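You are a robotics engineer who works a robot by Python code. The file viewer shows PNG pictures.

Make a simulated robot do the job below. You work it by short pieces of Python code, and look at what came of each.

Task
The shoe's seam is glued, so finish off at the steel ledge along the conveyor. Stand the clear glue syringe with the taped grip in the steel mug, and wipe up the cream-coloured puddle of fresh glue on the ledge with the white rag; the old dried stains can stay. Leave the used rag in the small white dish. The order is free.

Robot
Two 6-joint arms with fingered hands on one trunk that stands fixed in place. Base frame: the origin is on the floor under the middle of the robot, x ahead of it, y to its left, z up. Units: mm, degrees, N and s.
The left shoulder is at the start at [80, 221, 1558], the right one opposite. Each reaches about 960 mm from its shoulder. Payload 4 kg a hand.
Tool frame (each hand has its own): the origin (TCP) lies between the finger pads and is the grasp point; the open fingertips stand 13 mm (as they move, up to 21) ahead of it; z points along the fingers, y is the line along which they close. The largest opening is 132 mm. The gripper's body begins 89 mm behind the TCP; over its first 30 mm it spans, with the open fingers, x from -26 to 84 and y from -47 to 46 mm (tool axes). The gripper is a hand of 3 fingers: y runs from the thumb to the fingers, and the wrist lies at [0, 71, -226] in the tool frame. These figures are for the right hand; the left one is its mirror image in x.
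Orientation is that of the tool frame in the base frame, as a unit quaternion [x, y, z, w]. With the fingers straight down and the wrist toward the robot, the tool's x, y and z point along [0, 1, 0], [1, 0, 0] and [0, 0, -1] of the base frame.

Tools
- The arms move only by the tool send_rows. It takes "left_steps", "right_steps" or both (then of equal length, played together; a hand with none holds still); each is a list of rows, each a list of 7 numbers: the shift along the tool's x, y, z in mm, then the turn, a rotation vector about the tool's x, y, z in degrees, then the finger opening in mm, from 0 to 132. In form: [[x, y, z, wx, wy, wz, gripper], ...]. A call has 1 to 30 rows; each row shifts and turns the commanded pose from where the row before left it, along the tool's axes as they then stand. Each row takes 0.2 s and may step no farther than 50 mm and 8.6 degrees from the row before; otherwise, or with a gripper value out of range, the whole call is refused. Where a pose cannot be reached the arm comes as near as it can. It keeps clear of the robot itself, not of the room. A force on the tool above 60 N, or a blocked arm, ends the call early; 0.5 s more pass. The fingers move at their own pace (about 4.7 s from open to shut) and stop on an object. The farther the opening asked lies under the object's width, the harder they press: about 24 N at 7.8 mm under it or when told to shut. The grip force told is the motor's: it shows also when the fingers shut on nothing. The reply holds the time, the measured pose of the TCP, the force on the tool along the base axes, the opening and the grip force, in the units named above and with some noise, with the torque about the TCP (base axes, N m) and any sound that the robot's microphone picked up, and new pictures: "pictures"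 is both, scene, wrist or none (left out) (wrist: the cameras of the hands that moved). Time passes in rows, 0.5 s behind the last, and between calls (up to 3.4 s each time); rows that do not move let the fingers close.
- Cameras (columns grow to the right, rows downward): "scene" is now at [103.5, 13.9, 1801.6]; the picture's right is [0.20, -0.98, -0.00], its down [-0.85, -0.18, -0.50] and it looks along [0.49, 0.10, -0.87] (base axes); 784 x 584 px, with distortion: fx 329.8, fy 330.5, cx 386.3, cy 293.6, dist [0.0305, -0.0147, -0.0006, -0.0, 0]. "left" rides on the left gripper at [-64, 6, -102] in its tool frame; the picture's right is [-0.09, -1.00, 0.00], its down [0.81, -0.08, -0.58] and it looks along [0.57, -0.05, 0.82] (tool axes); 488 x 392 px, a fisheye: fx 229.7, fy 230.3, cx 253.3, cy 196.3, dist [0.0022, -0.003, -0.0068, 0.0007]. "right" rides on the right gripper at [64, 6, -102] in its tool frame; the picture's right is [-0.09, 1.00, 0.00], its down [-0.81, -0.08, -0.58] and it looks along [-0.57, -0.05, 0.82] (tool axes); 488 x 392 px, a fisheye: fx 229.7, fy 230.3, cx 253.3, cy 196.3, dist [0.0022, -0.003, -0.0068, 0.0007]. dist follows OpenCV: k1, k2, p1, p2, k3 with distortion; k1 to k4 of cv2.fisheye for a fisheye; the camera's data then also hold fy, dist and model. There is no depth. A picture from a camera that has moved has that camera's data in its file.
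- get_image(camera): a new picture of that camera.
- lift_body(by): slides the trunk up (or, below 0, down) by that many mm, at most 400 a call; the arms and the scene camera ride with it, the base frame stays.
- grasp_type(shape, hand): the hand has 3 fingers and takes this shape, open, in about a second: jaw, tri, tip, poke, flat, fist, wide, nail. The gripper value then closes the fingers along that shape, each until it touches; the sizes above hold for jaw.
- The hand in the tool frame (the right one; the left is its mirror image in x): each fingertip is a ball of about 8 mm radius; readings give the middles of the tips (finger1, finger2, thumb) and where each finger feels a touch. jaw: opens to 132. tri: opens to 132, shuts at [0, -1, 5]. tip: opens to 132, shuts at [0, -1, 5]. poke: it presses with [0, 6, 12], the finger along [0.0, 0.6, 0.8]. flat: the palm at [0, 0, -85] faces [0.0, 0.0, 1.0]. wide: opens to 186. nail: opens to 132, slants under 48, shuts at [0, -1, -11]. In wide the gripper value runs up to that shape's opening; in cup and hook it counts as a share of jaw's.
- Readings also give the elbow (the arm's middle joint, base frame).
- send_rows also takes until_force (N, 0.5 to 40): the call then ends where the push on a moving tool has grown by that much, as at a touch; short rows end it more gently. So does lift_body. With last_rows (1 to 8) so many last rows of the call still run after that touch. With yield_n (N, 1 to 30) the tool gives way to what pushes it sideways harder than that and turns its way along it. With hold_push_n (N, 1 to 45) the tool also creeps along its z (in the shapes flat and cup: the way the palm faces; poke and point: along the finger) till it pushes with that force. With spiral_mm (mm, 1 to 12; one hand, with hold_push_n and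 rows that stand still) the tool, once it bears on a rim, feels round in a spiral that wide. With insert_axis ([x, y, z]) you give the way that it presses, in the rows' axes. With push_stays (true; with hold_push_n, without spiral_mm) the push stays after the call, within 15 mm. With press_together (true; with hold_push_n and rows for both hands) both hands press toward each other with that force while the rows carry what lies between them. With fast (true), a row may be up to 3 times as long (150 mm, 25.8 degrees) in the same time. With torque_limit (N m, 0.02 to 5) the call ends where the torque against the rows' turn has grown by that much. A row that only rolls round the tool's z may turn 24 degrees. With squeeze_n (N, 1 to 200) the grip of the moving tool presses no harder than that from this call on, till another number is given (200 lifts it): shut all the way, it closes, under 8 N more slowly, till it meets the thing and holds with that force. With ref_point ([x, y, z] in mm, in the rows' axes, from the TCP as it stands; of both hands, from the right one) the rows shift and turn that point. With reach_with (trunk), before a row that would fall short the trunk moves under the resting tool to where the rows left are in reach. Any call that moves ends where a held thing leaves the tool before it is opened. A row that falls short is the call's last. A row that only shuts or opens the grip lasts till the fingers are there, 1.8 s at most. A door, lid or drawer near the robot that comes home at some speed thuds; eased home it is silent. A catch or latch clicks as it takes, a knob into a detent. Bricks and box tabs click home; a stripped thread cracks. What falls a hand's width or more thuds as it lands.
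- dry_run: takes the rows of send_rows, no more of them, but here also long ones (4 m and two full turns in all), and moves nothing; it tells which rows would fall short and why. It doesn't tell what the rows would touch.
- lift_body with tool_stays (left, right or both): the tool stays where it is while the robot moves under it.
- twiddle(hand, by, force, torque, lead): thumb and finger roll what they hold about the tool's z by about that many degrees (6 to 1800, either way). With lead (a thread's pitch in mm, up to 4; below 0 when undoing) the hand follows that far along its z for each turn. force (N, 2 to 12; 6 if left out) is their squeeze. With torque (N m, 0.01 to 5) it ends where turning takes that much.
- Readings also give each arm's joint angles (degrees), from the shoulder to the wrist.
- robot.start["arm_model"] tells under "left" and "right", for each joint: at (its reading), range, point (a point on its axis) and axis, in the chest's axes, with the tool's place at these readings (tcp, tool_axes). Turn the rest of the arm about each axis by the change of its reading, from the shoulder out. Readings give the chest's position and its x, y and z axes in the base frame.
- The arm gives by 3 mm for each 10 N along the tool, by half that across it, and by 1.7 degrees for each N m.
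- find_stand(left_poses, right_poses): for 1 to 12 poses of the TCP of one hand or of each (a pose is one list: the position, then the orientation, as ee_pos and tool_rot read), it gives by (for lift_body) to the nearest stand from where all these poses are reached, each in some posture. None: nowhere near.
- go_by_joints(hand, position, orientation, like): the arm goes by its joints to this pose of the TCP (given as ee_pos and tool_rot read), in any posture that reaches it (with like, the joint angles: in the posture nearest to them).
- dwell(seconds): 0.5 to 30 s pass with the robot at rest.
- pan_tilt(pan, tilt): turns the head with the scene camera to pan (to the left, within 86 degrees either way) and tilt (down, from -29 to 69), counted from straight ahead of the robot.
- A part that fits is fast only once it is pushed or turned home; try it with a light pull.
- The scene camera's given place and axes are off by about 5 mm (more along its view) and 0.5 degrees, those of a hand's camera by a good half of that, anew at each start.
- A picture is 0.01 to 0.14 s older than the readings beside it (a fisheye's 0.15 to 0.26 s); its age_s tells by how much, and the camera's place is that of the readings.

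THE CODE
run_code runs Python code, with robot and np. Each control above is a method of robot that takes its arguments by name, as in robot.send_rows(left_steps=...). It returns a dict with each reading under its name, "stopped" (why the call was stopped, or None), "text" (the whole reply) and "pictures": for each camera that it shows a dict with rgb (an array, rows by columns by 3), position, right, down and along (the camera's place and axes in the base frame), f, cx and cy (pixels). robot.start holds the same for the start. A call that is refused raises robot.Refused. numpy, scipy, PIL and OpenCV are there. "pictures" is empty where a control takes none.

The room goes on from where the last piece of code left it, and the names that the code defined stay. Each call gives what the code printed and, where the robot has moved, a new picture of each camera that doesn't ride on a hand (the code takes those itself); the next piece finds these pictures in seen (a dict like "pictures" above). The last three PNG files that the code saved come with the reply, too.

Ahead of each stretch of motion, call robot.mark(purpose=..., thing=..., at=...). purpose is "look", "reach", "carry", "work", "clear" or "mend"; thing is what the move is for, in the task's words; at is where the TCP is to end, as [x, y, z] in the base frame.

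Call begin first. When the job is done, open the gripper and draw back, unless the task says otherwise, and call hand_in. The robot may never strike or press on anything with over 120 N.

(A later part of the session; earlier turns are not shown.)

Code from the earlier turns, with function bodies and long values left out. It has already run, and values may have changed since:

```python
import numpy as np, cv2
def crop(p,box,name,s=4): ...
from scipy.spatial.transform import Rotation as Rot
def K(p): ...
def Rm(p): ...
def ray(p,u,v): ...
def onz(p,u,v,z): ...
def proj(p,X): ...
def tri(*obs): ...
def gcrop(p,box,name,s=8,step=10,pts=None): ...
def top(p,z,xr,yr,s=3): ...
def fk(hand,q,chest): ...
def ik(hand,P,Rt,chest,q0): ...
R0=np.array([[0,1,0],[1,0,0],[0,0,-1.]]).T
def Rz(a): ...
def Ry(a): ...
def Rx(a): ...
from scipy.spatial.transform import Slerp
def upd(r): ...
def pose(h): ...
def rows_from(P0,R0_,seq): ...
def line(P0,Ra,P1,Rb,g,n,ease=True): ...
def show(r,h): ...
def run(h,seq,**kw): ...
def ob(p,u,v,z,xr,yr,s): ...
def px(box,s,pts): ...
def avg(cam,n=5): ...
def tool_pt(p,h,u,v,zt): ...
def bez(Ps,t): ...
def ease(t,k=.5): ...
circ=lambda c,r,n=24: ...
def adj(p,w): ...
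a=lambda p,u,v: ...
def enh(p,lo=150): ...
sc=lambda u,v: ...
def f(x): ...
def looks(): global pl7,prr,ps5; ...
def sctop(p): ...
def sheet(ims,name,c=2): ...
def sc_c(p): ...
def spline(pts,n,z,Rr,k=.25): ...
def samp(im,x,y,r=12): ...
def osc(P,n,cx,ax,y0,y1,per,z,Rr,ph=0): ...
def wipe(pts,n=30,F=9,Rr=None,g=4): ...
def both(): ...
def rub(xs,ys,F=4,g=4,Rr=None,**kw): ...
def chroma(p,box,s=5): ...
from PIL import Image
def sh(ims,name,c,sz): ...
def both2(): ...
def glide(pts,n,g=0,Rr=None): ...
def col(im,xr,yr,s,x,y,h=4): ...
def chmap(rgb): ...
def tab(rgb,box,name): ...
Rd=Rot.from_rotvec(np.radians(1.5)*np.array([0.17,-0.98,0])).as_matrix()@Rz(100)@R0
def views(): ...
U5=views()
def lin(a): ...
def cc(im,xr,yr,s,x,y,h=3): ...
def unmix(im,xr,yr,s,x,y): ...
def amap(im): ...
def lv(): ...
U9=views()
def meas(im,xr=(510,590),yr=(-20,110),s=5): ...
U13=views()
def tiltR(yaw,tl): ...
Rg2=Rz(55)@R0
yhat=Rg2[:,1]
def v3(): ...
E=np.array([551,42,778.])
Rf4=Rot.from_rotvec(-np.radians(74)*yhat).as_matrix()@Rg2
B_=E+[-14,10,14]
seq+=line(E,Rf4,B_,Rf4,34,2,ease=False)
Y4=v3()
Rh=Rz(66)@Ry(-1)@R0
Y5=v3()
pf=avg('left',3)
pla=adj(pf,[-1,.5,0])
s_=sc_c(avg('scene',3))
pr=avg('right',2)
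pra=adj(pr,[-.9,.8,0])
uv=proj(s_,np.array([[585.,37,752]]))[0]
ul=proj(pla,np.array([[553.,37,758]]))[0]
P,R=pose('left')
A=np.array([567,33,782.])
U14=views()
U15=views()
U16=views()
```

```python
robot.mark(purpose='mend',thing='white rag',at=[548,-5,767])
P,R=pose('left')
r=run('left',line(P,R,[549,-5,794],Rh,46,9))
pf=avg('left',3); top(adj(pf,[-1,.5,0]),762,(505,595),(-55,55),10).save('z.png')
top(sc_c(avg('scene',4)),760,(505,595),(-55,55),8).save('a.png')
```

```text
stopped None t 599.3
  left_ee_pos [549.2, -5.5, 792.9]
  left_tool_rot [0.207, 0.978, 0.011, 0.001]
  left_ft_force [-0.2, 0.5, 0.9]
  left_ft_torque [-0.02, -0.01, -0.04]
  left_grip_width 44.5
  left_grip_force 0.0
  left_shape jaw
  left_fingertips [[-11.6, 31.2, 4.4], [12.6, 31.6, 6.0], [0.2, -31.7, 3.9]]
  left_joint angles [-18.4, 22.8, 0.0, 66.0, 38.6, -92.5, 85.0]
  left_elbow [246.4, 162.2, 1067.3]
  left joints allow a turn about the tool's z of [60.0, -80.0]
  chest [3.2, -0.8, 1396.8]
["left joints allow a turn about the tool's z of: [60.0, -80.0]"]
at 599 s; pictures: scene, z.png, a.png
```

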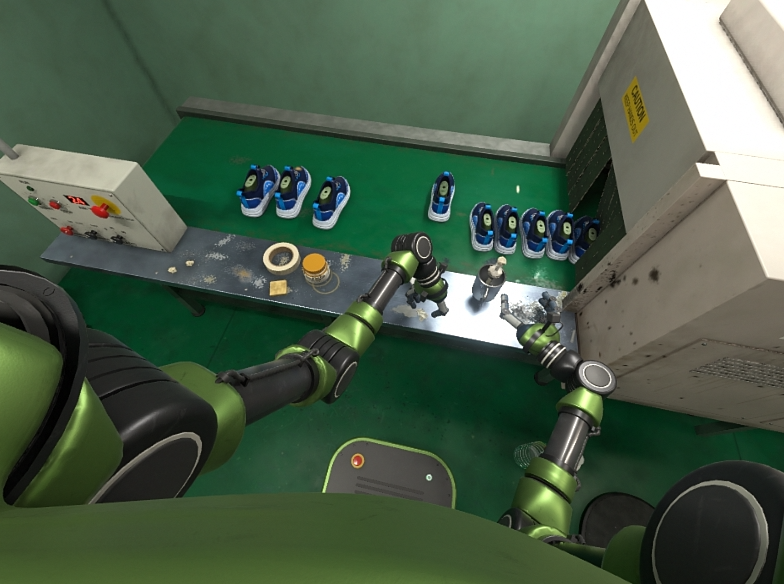

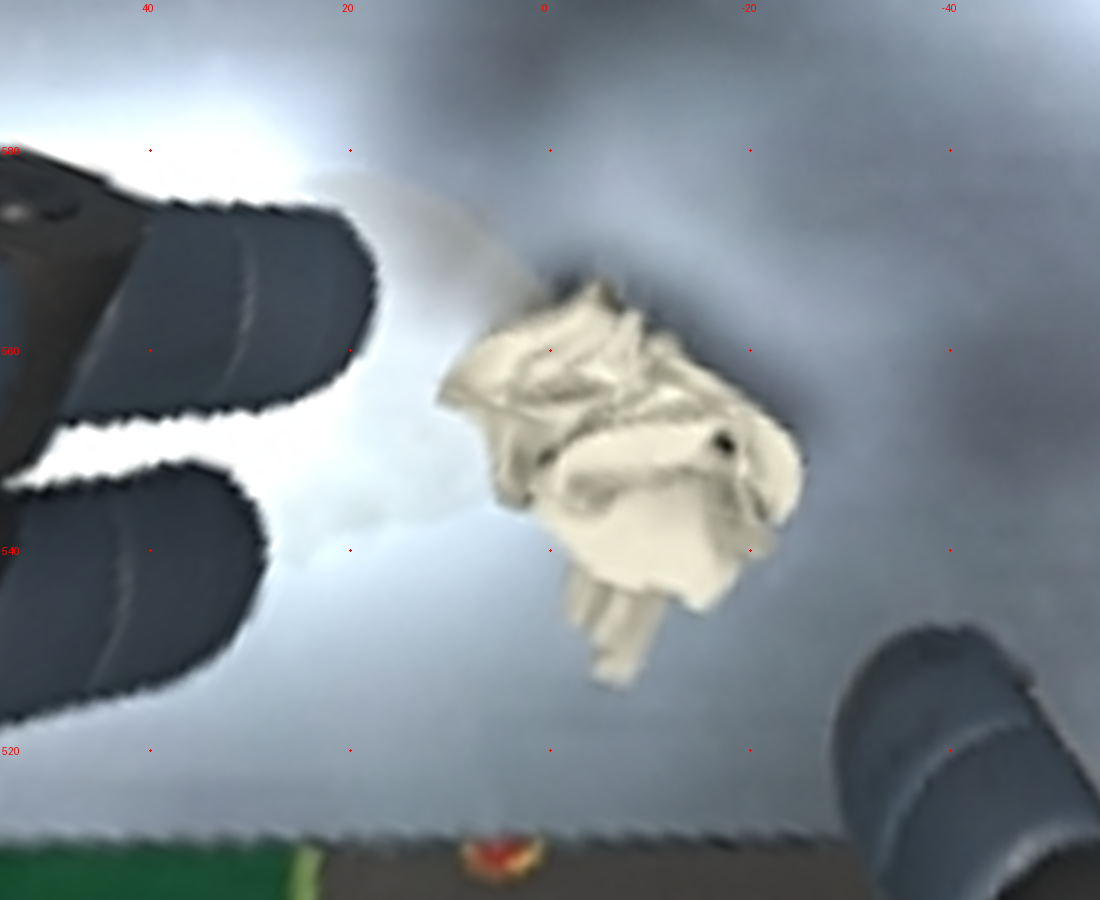

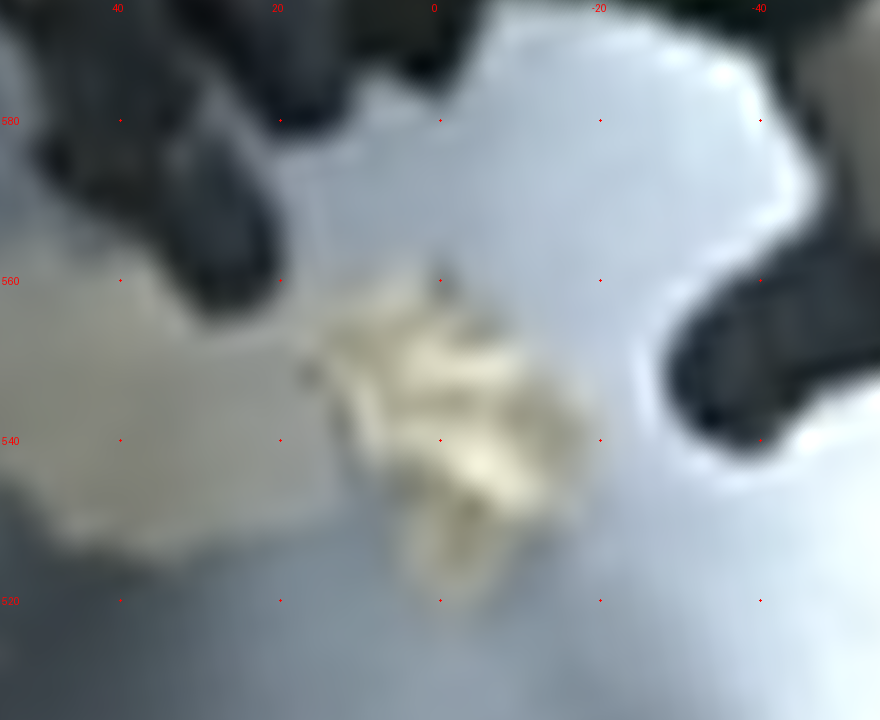

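```python
P,R=pose('left')
A=np.array([549,-6,767.5])
r=run('left',line(P,R,A,Rh,44,4)+[(A,Rh,0),(A,Rh,0)])
U17=views()
robot.mark(purpose='work',thing='wipe the glue with the white rag',at=[553,70,767])
r=glide([(555,20,767),(556,45,766.5),(553,70,766.5)],24,Rr=Rh)
U18=views()
r=glide([(554,74,790),(562,92,800)],3,Rr=Rh)
U19=views()
sheet(U16+U17+U18+U19,'b.png',3)
print(meas(U19[1]))
```

```text
stopped None t 603.0
  left_ee_pos [549.6, -5.0, 769.1]
  left_tool_rot [0.208, 0.978, 0.007, 0.002]
  left_ft_force [0.4, -0.2, -0.4]
  left_mean force [0.28, -0.32, 0.5]
  left_ft_torque [-0.01, -0.01, -0.01]
  left_grip_width 0.0
  left_grip_force 14.1
  left_shape jaw
  left_fingertips [[-12.4, 5.1, 6.3], [12.1, 4.3, 6.8], [-0.3, -7.3, 4.7]]
  left_joint angles [-18.2, 23.5, 0.0, 60.6, 39.0, -88.8, 81.7]
  left_elbow [255.8, 164.1, 1071.8]
  left joints allow a turn about the tool's z of [260.0, -80.0]
  chest [3.2, -0.7, 1396.8]
["left joints allow a turn about the tool's z of: [260.0, -80.0]"]
None 608.5 [552.1, 69.2, 766.7] [-0.3, -0.6, 2.0] None 0.0
None 609.7 [562.0, 92.4, 797.9] [0.5, -0.6, 0.0] None 0.0
sum 465 area 2148 centre 0.174
at 610 s; pictures: scene, b.png
```

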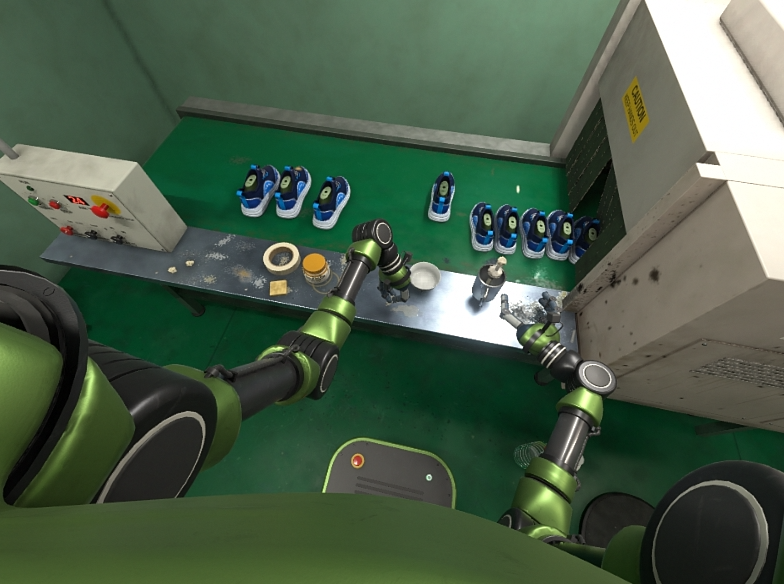

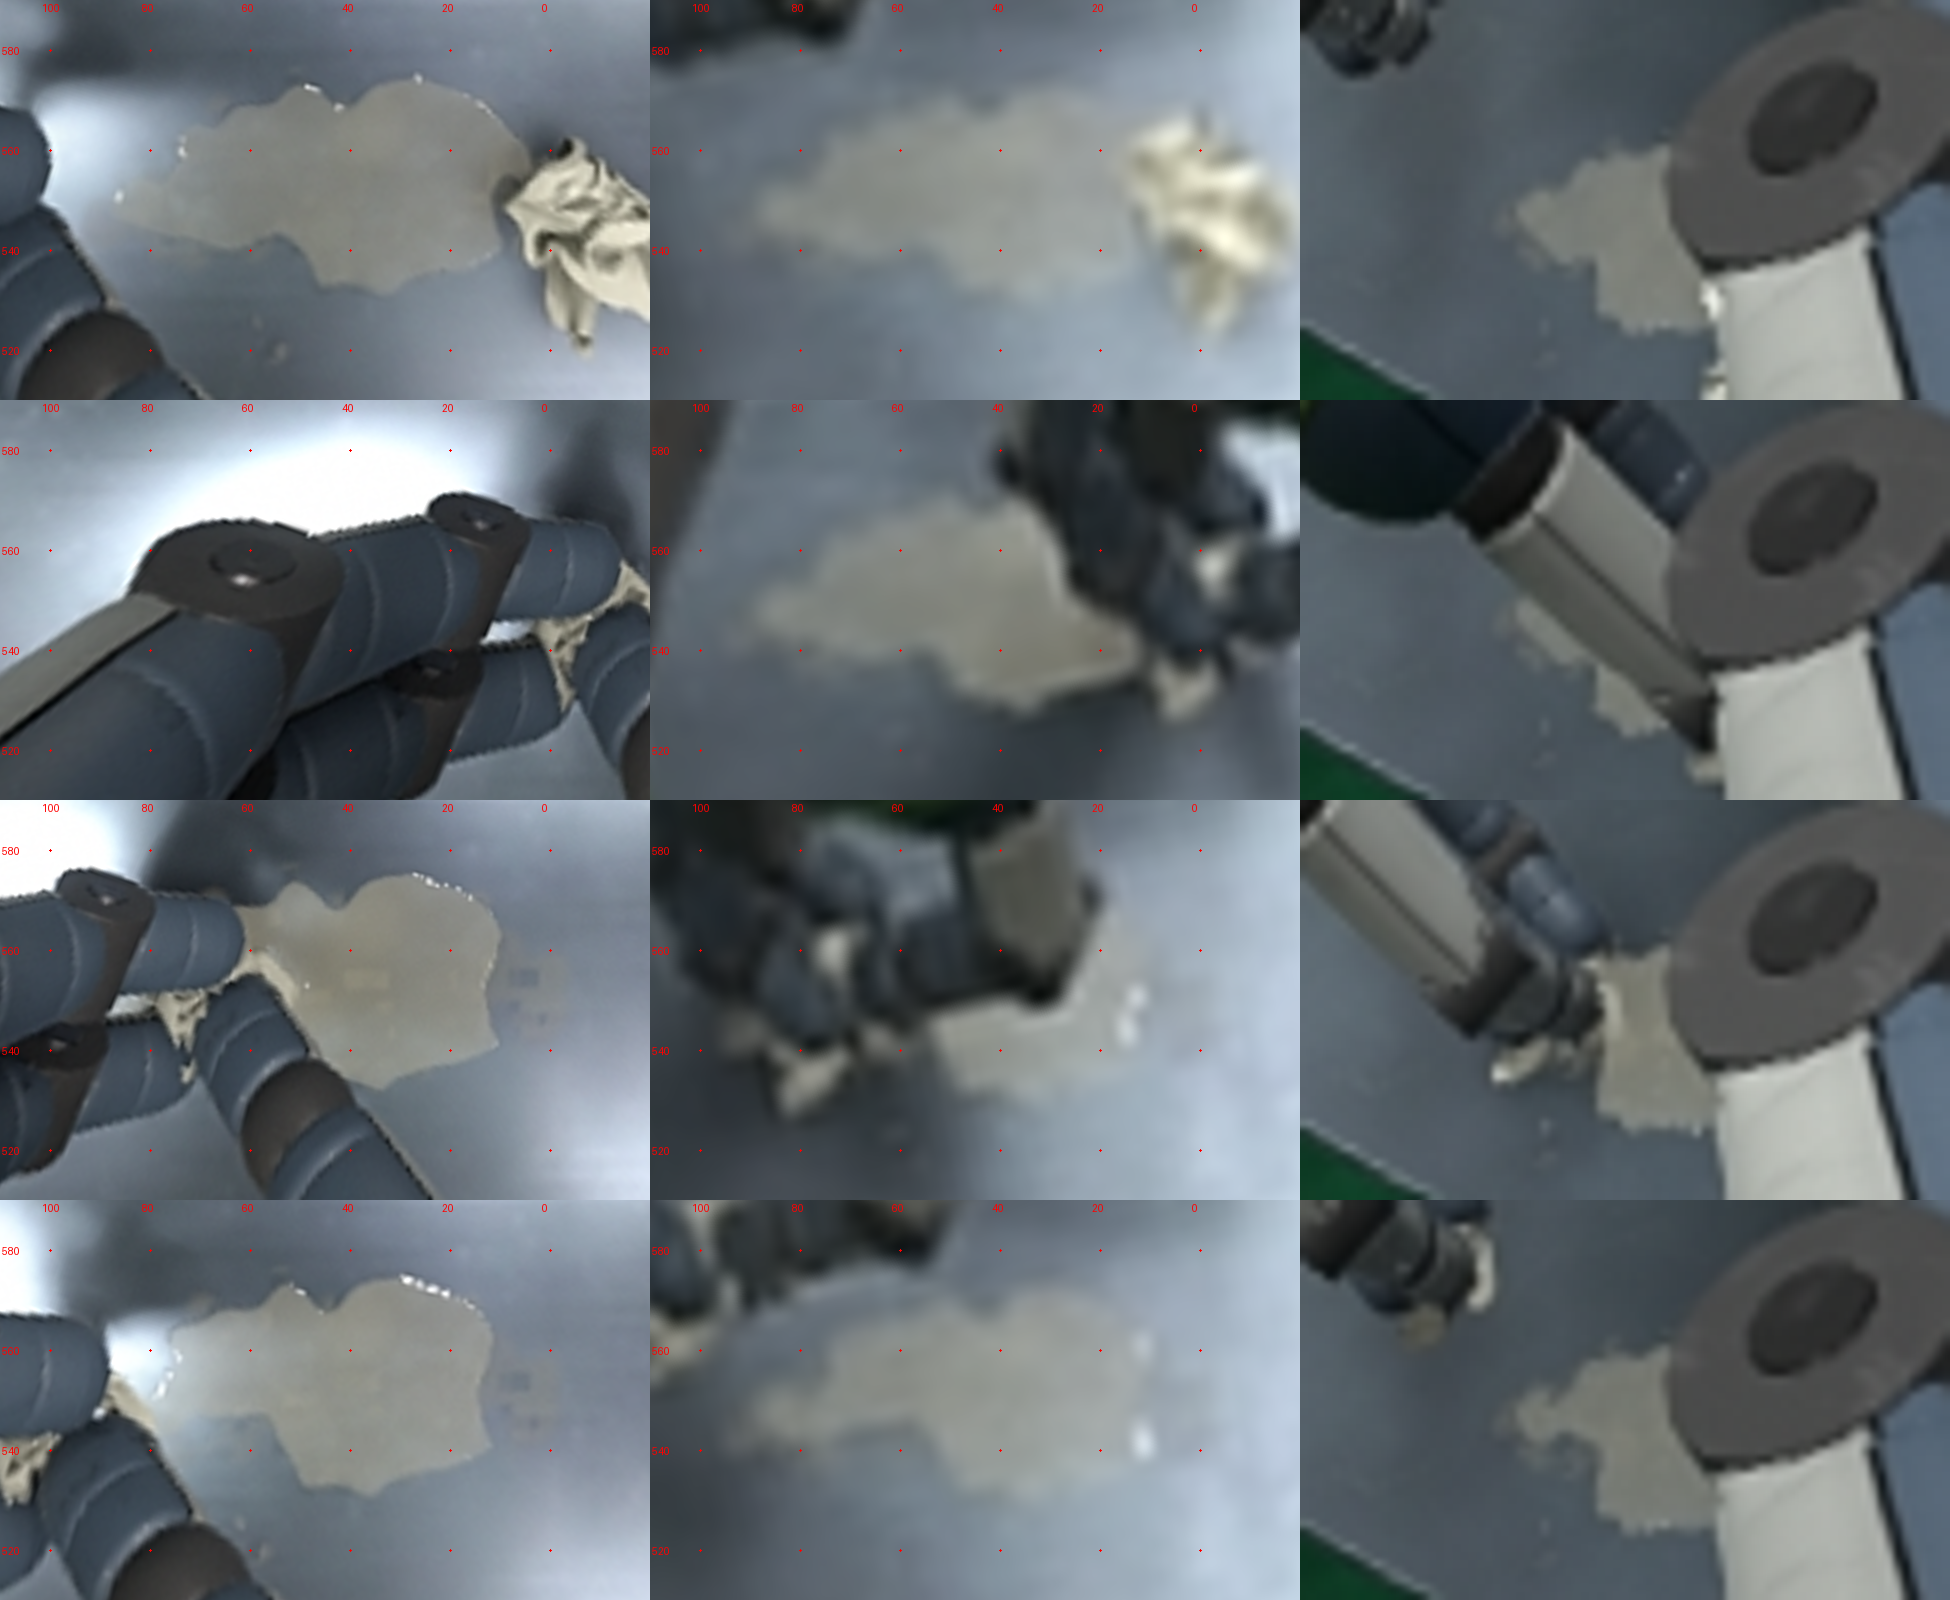

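```python
robot.mark(purpose='work',thing='dab the glue with the white rag',at=[556,76,767])
r=glide([(557,78,785),(556,76,767)],4,Rr=Rh)
U20=views()
upd(robot.dwell(seconds=10))
U21=views()
r=glide([(558,56,766.5)],25,Rr=Rh)
upd(robot.dwell(seconds=6))
U22=views()
r=glide([(558,58,790),(563,104,799)],4,Rr=Rh)
U23=views()
sheet(U20+U21+U22+U23,'b.png',3)
print(meas(U23[1]))
```

```text
None 611.0 [557.9, 76.0, 767.9] [-0.4, 0.8, -0.1] None 0.0
None 626.2 [555.4, 57.2, 769.0] [0.0, 0.5, 0.3] None 0.0
None 633.6 [563.8, 103.8, 798.3] [-0.2, 0.1, 0.1] None 0.0
sum 426 area 1879 centre 0.174
at 634 s; pictures: scene, b.png
```

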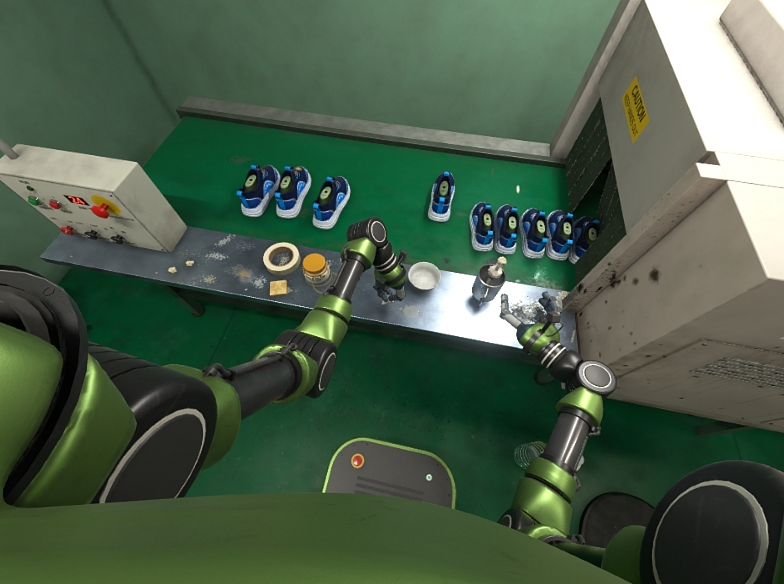

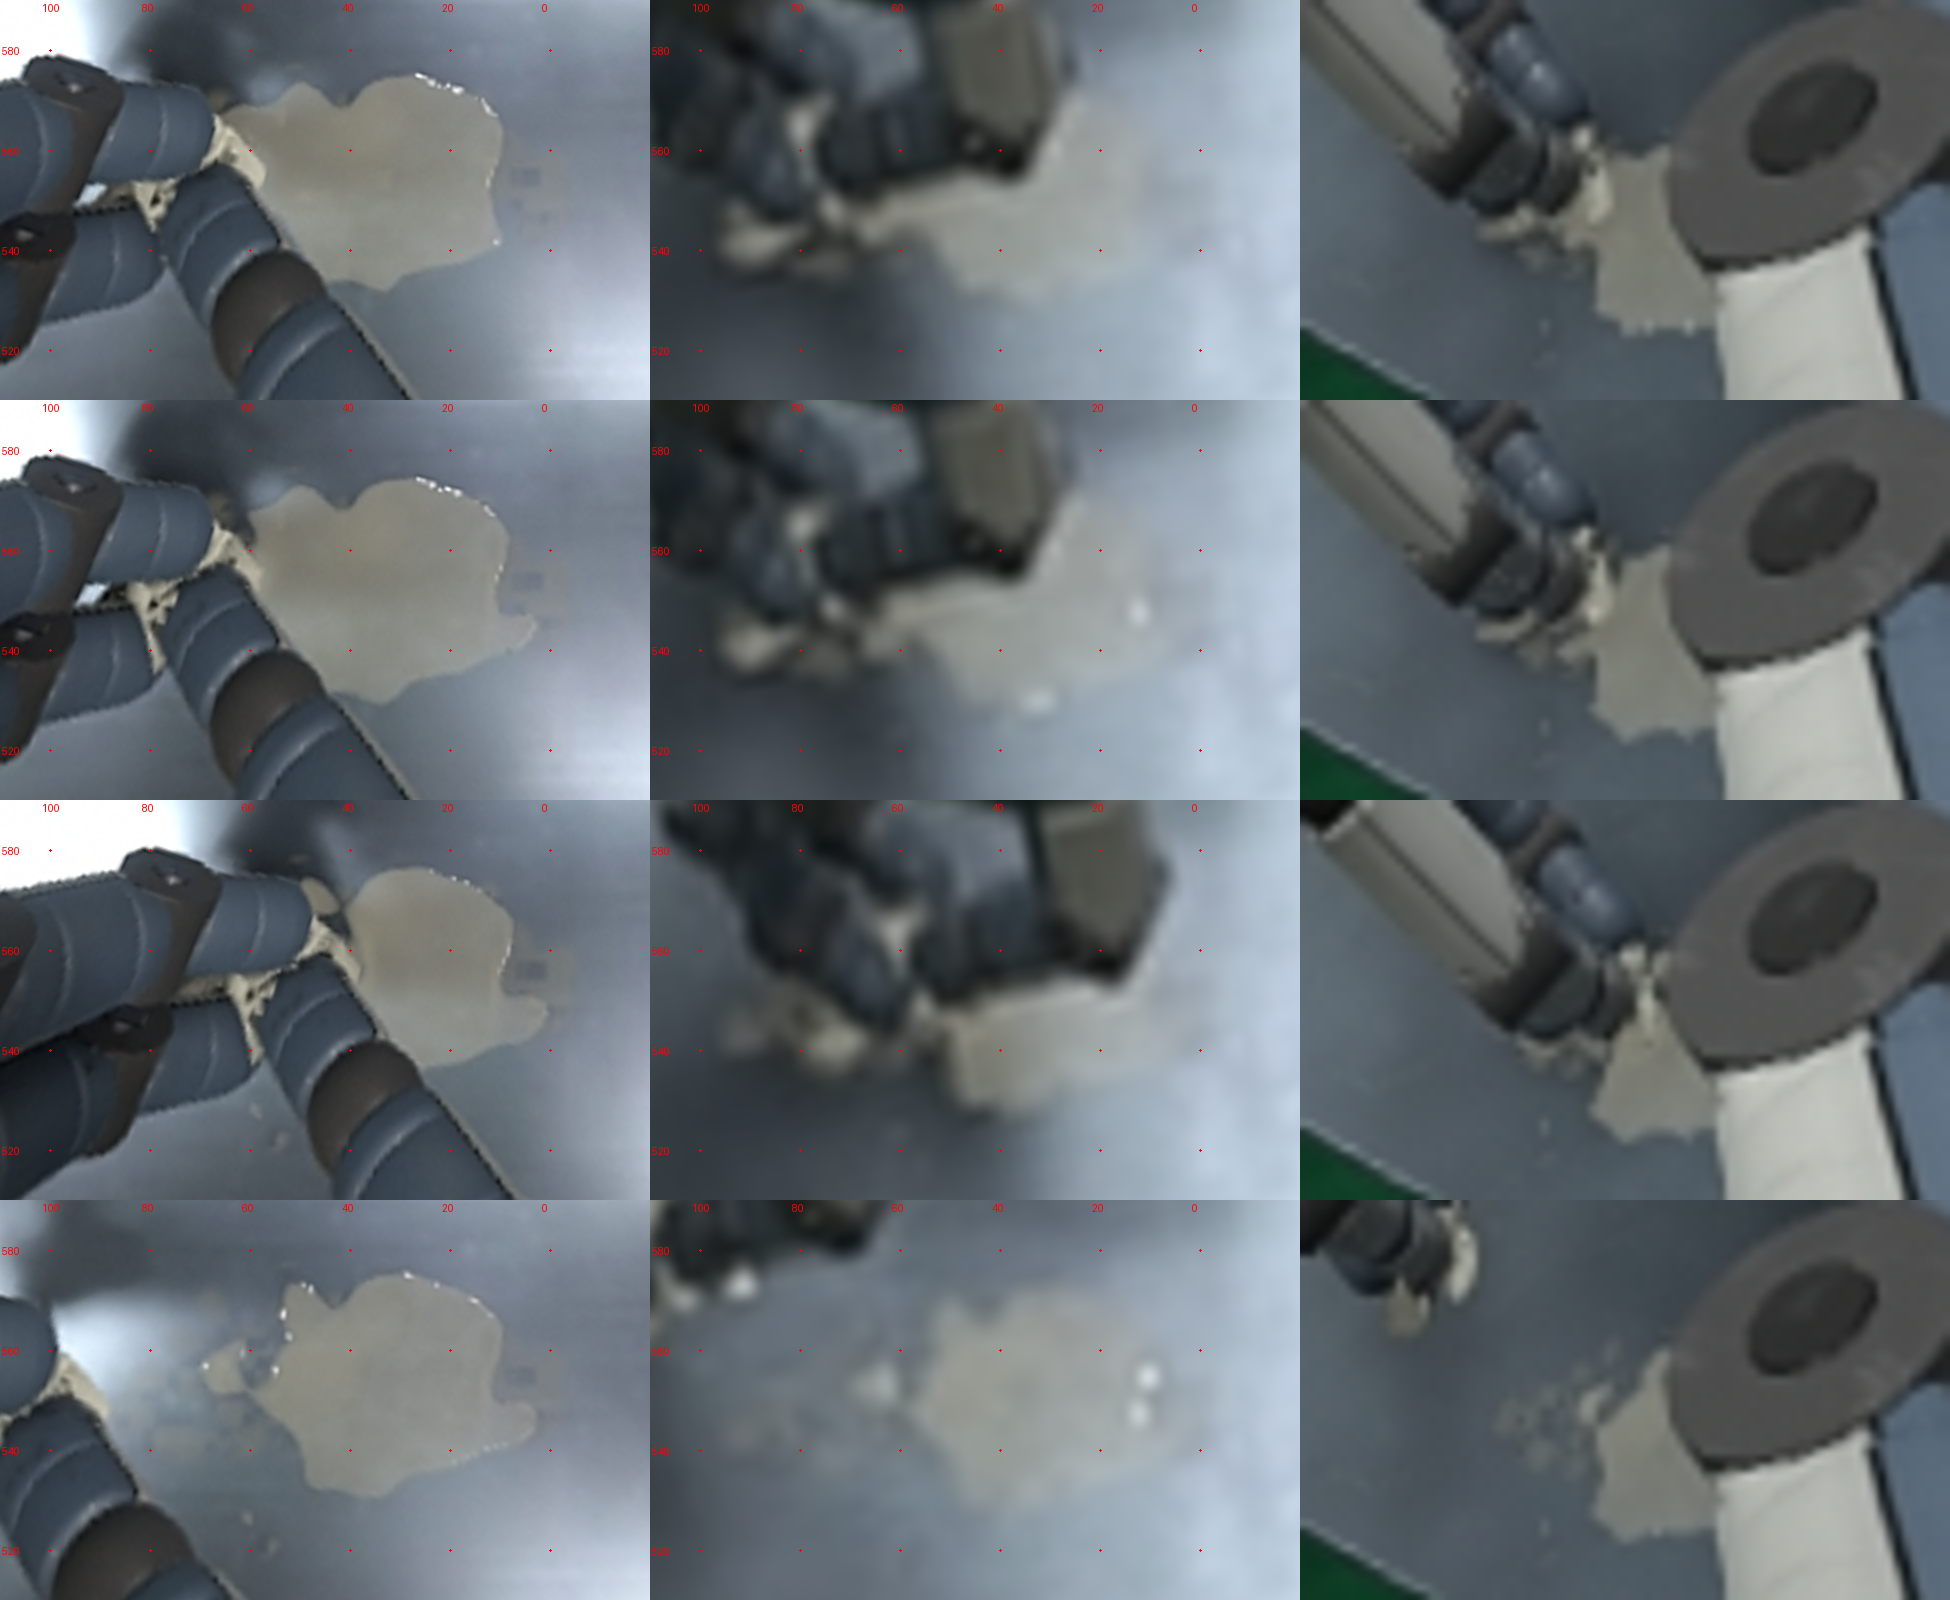

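```python
robot.mark(purpose='work',thing='dab up the glue with the white rag',at=[562,22,767])
r=glide([(562,60,790),(561,54,766.5)],5,Rr=Rh)
upd(robot.dwell(seconds=7))
out=[]
for x,y in ((566,45),(547,45),(544,30),(565,28)):
    r=glide([(x,y,766.3)],12,Rr=Rh); upd(robot.dwell(seconds=8)); out+=views()
r=glide([(565,32,790),(563,104,799)],6,Rr=Rh)
U24=views()
sheet(out+U24,'b.png',3)
print(meas(U24[1]))
```

```text
None 635.2 [561.0, 54.1, 767.2] [0.3, 0.9, 0.4] None 0.0
None 644.8 [565.7, 44.9, 766.4] [-0.8, 1.2, 2.9] None 0.0
None 655.6 [547.3, 45.7, 766.2] [0.7, -0.1, 3.3] None 0.0
None 666.4 [543.8, 31.8, 765.6] [0.3, 1.8, 4.3] None 0.0
None 677.1 [565.2, 27.8, 765.8] [-1.1, -0.8, 4.6] None 0.0
None 686.7 [562.3, 103.3, 797.2] [-0.4, 0.5, 0.3] None 0.0
sum 487 area 2341 centre 0.184
at 687 s; pictures: scene, b.png
```

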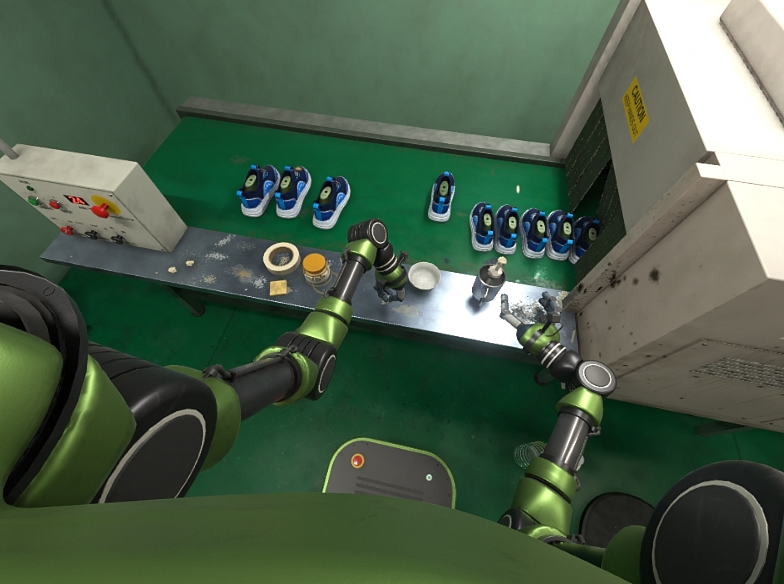

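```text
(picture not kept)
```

```python
for s in (5,10):
    upd(robot.dwell(seconds=s)); U25=views(); print(meas(U25[1]))
def am(im):
    A_,T_=amap(im); A_=cv2.GaussianBlur(A_.astype(np.float32),(0,0),2)
    return Image.fromarray(np.ascontiguousarray(cv2.applyColorMap(np.clip(A_/0.3*255,0,255).astype(np.uint8),cv2.COLORMAP_TURBO)[...,::-1]))
sheet([am(U[1]) for U in (U5,U9,U13,U19,U23,U24,U25)]+[am(U25[0]),am(U24[0])],'c7.png',3)
```

```text
sum 486 area 2360 centre 0.182
sum 483 area 2347 centre 0.182
at 702 s; pictures: scene, c7.png
```

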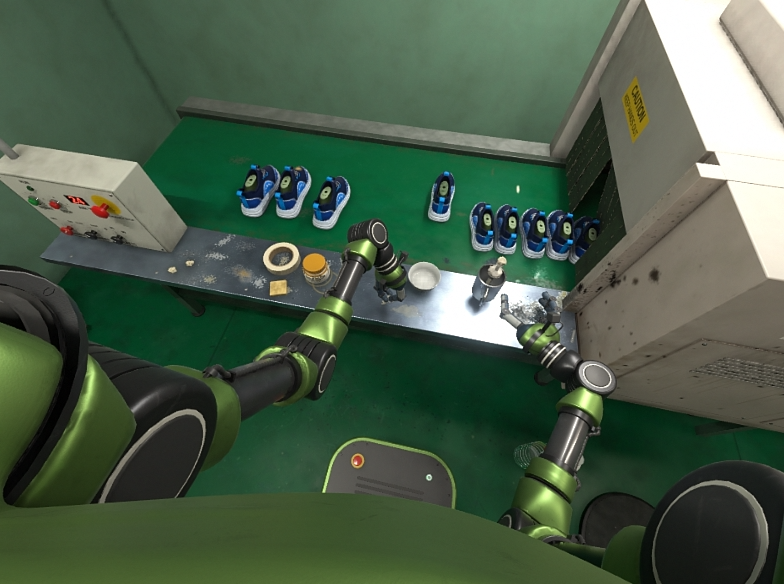

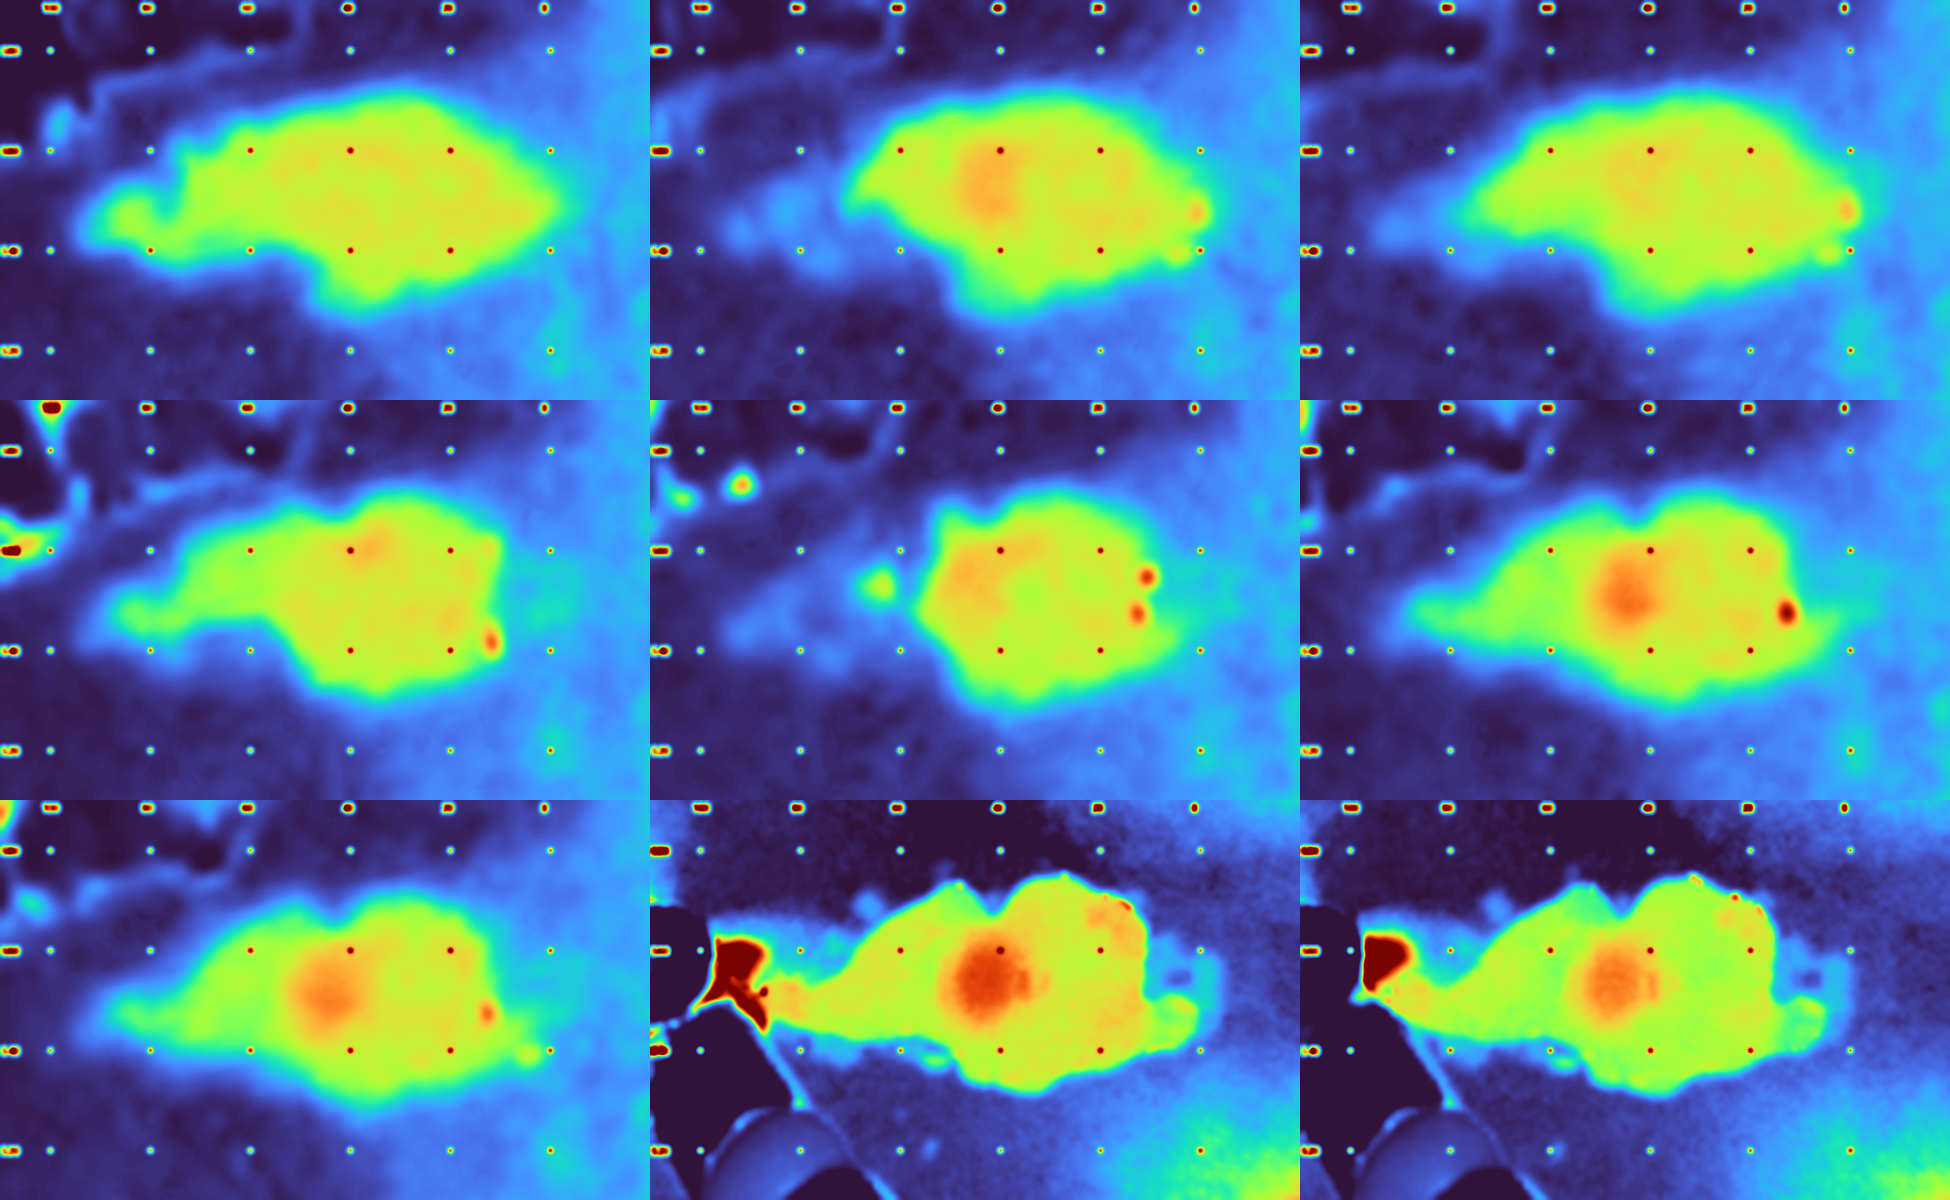

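```python
robot.mark(purpose='work',thing='dab up the glue with the white rag',at=[555,42,768])
r=glide([(556,46,792),(555,43,769)],7,Rr=Rh)
P,R=pose('left')
if P[2]>768.6: r=glide([(555,42,767.8)],2,Rr=Rh)
r=upd(robot.dwell(seconds=14));print(r.get('left_mean force'),r['left_ee_pos'])
U26=views()
r=glide([(556,46,790),(563,104,799)],5,Rr=Rh)
U27=views();print(meas(U27[1]))
sheet(U26+U27+[am(U25[0]),am(U27[0]),am(U27[1])],'b.png',3)
```

```text
None 703.6 [554.8, 43.4, 770.5] [-0.5, 0.9, 0.6] None 0.0
None 704.4 [555.2, 41.0, 767.3] [-1.0, 0.3, 0.0] None 0.0
[-0.01, 0.05, 0.05] [555.5, 40.8, 767.3]
None 719.9 [562.9, 105.0, 799.1] [-0.1, 0.7, 0.5] None 0.0
sum 489 area 2349 centre 0.184
at 720 s; pictures: scene, b.png
```

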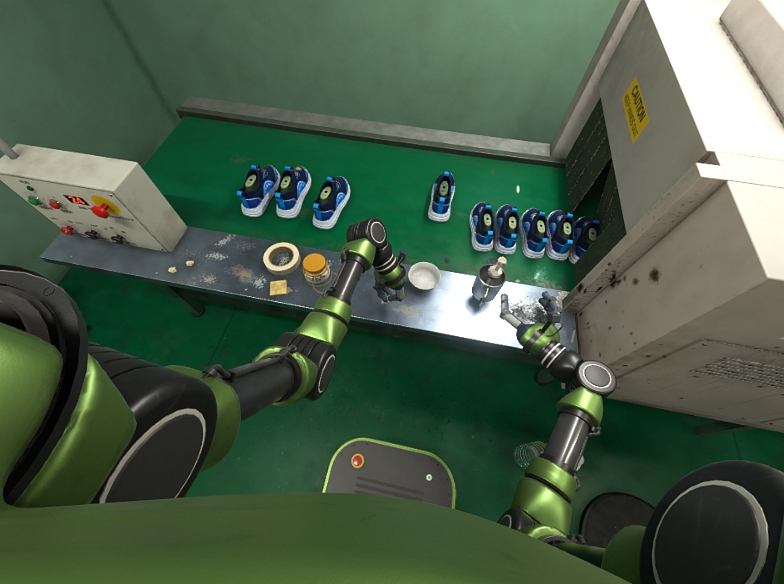

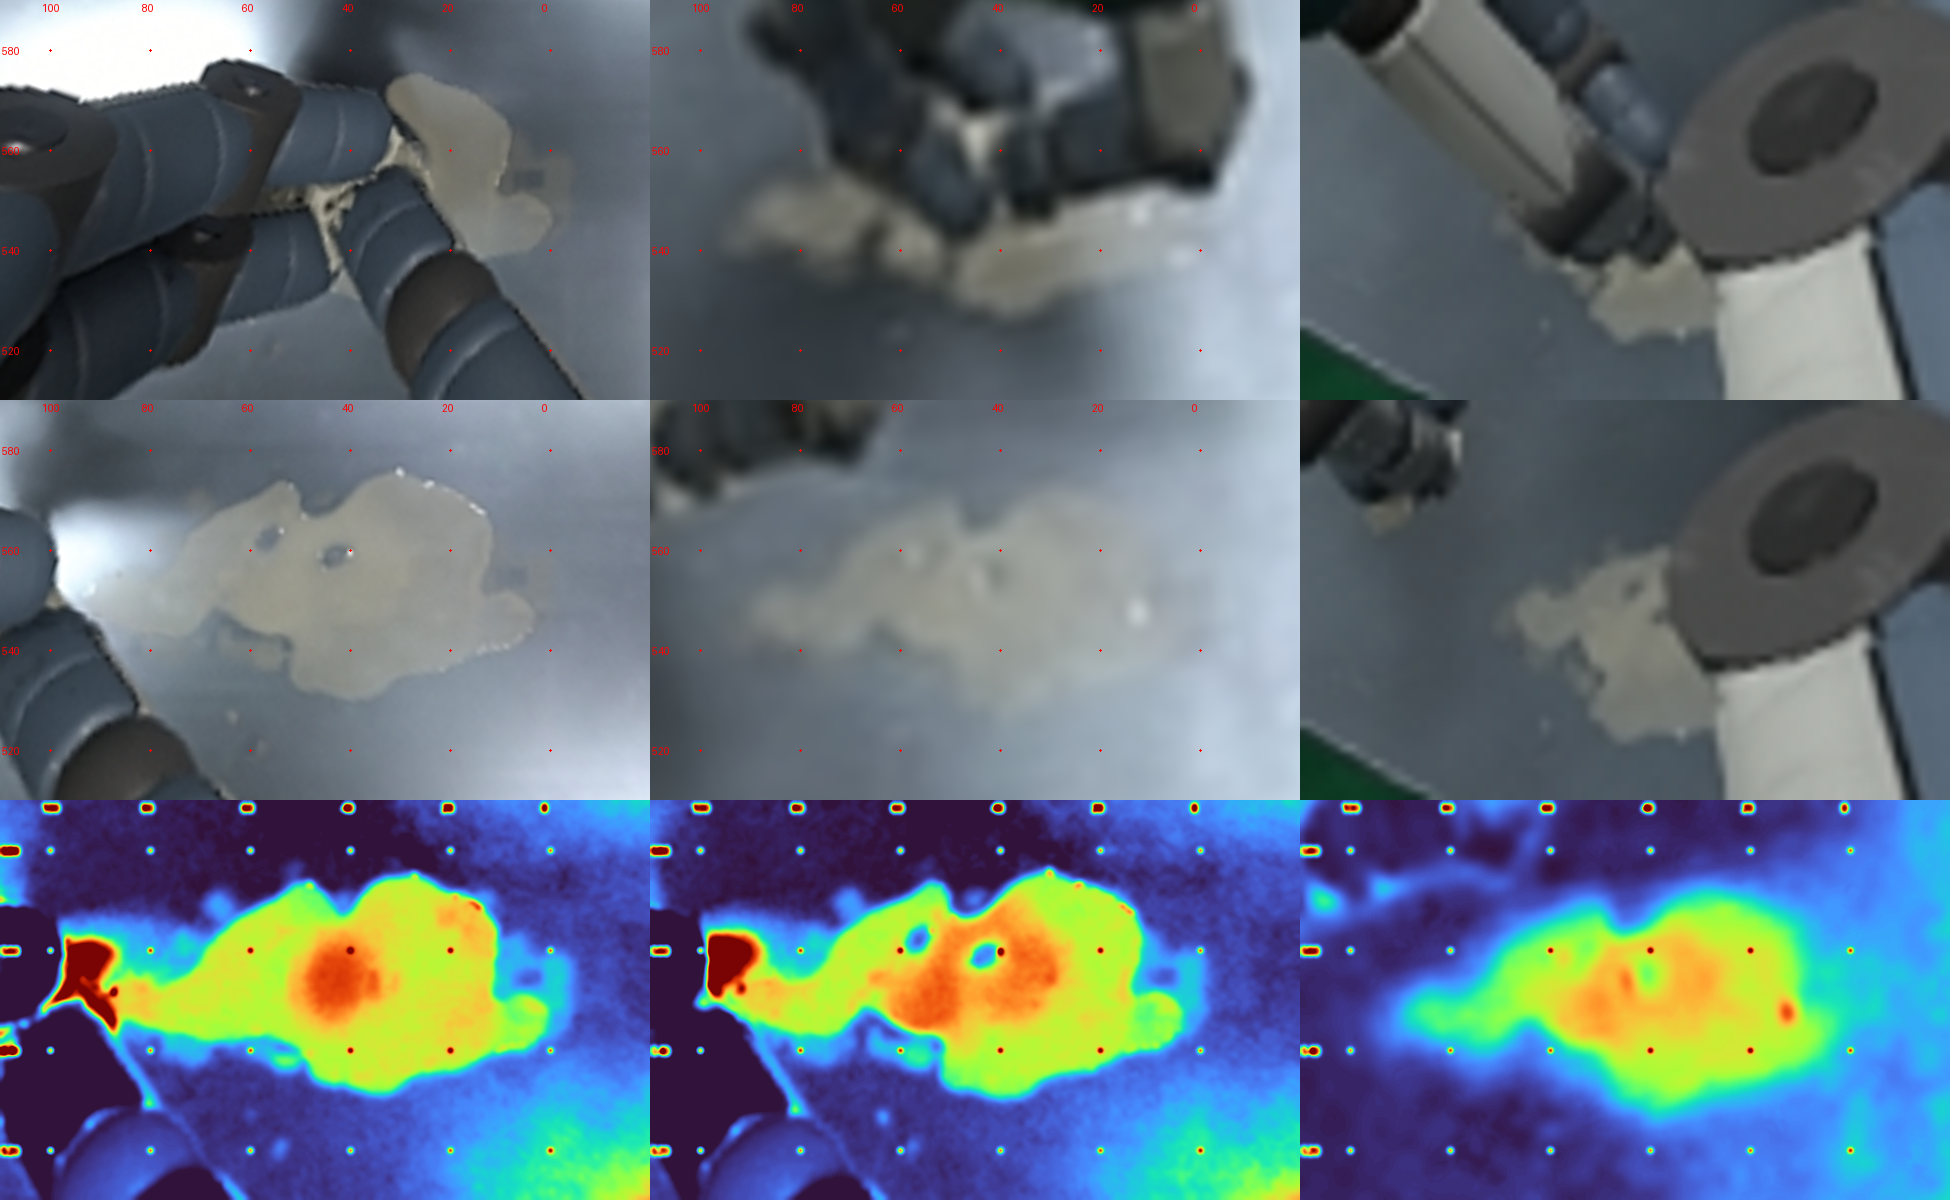

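```python
s_=sc_c(avg('scene',4)); top(s_,791,(600,730),(-55,75),5).save('a.png')
robot.mark(purpose='carry',thing='used rag to the small white dish',at=[667,11,776])
P,R=pose('left')
E=np.array([667,11,800.])
pts=[P,P+[25,-25,32],E+[-25,20,45],E+[0,0,30],E]
sl=Slerp([0,1],Rot.from_matrix([R,Rd]))
n=11;seq=[]
for i in range(1,n+1):
    t=i/n;t=0.5*t+0.5*t*t*(3-2*t)
    seq.append((bez(pts,t),sl(min(t*1.15,1)).as_matrix(),0))
print(np.round([s[0] for s in seq]))
r=run('left',seq)
pe=avg('left',3); top(adj(pe,[-1,.5,0]),791,(600,730),(-55,75),6).save('z.png')
pr=avg('right',3); gcrop(pr,(70,140,160,230),'r.png',9)
```

```text
[[569.  99. 806.]
 [579.  89. 814.]
 [592.  77. 822.]
 [608.  63. 828.]
 [624.  48. 832.]
 [639.  35. 832.]
 [651.  25. 828.]
 [659.  17. 822.]
 [664.  13. 814.]
 [667.  11. 807.]
 [667.  11. 800.]]
stopped None t 722.6
  left_ee_pos [667.0, 10.9, 799.0]
  left_tool_rot [-0.086, 0.996, 0.003, 0.01]
  left_ft_force [0.4, 0.8, 0.8]
  left_ft_torque [0.01, 0.02, 0.0]
  left_grip_width 0.0
  left_grip_force 14.1
  left_shape jaw
  left_fingertips [[-11.8, 5.2, 6.5], [12.1, 4.3, 6.8], [-0.3, -7.3, 4.7]]
  left_joint angles [-14.0, 36.5, 0.0, 44.3, 38.9, -66.7, 102.1]
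  left_elbow [325.4, 161.2, 1119.0]
  left joints allow a turn about the tool's z of [20.0, -50.0]
  chest [3.3, -0.9, 1398.4]
["left joints allow a turn about the tool's z of: [20.0, -50.0]"]
at 723 s; pictures: scene, a.png, z.png, r.png
```

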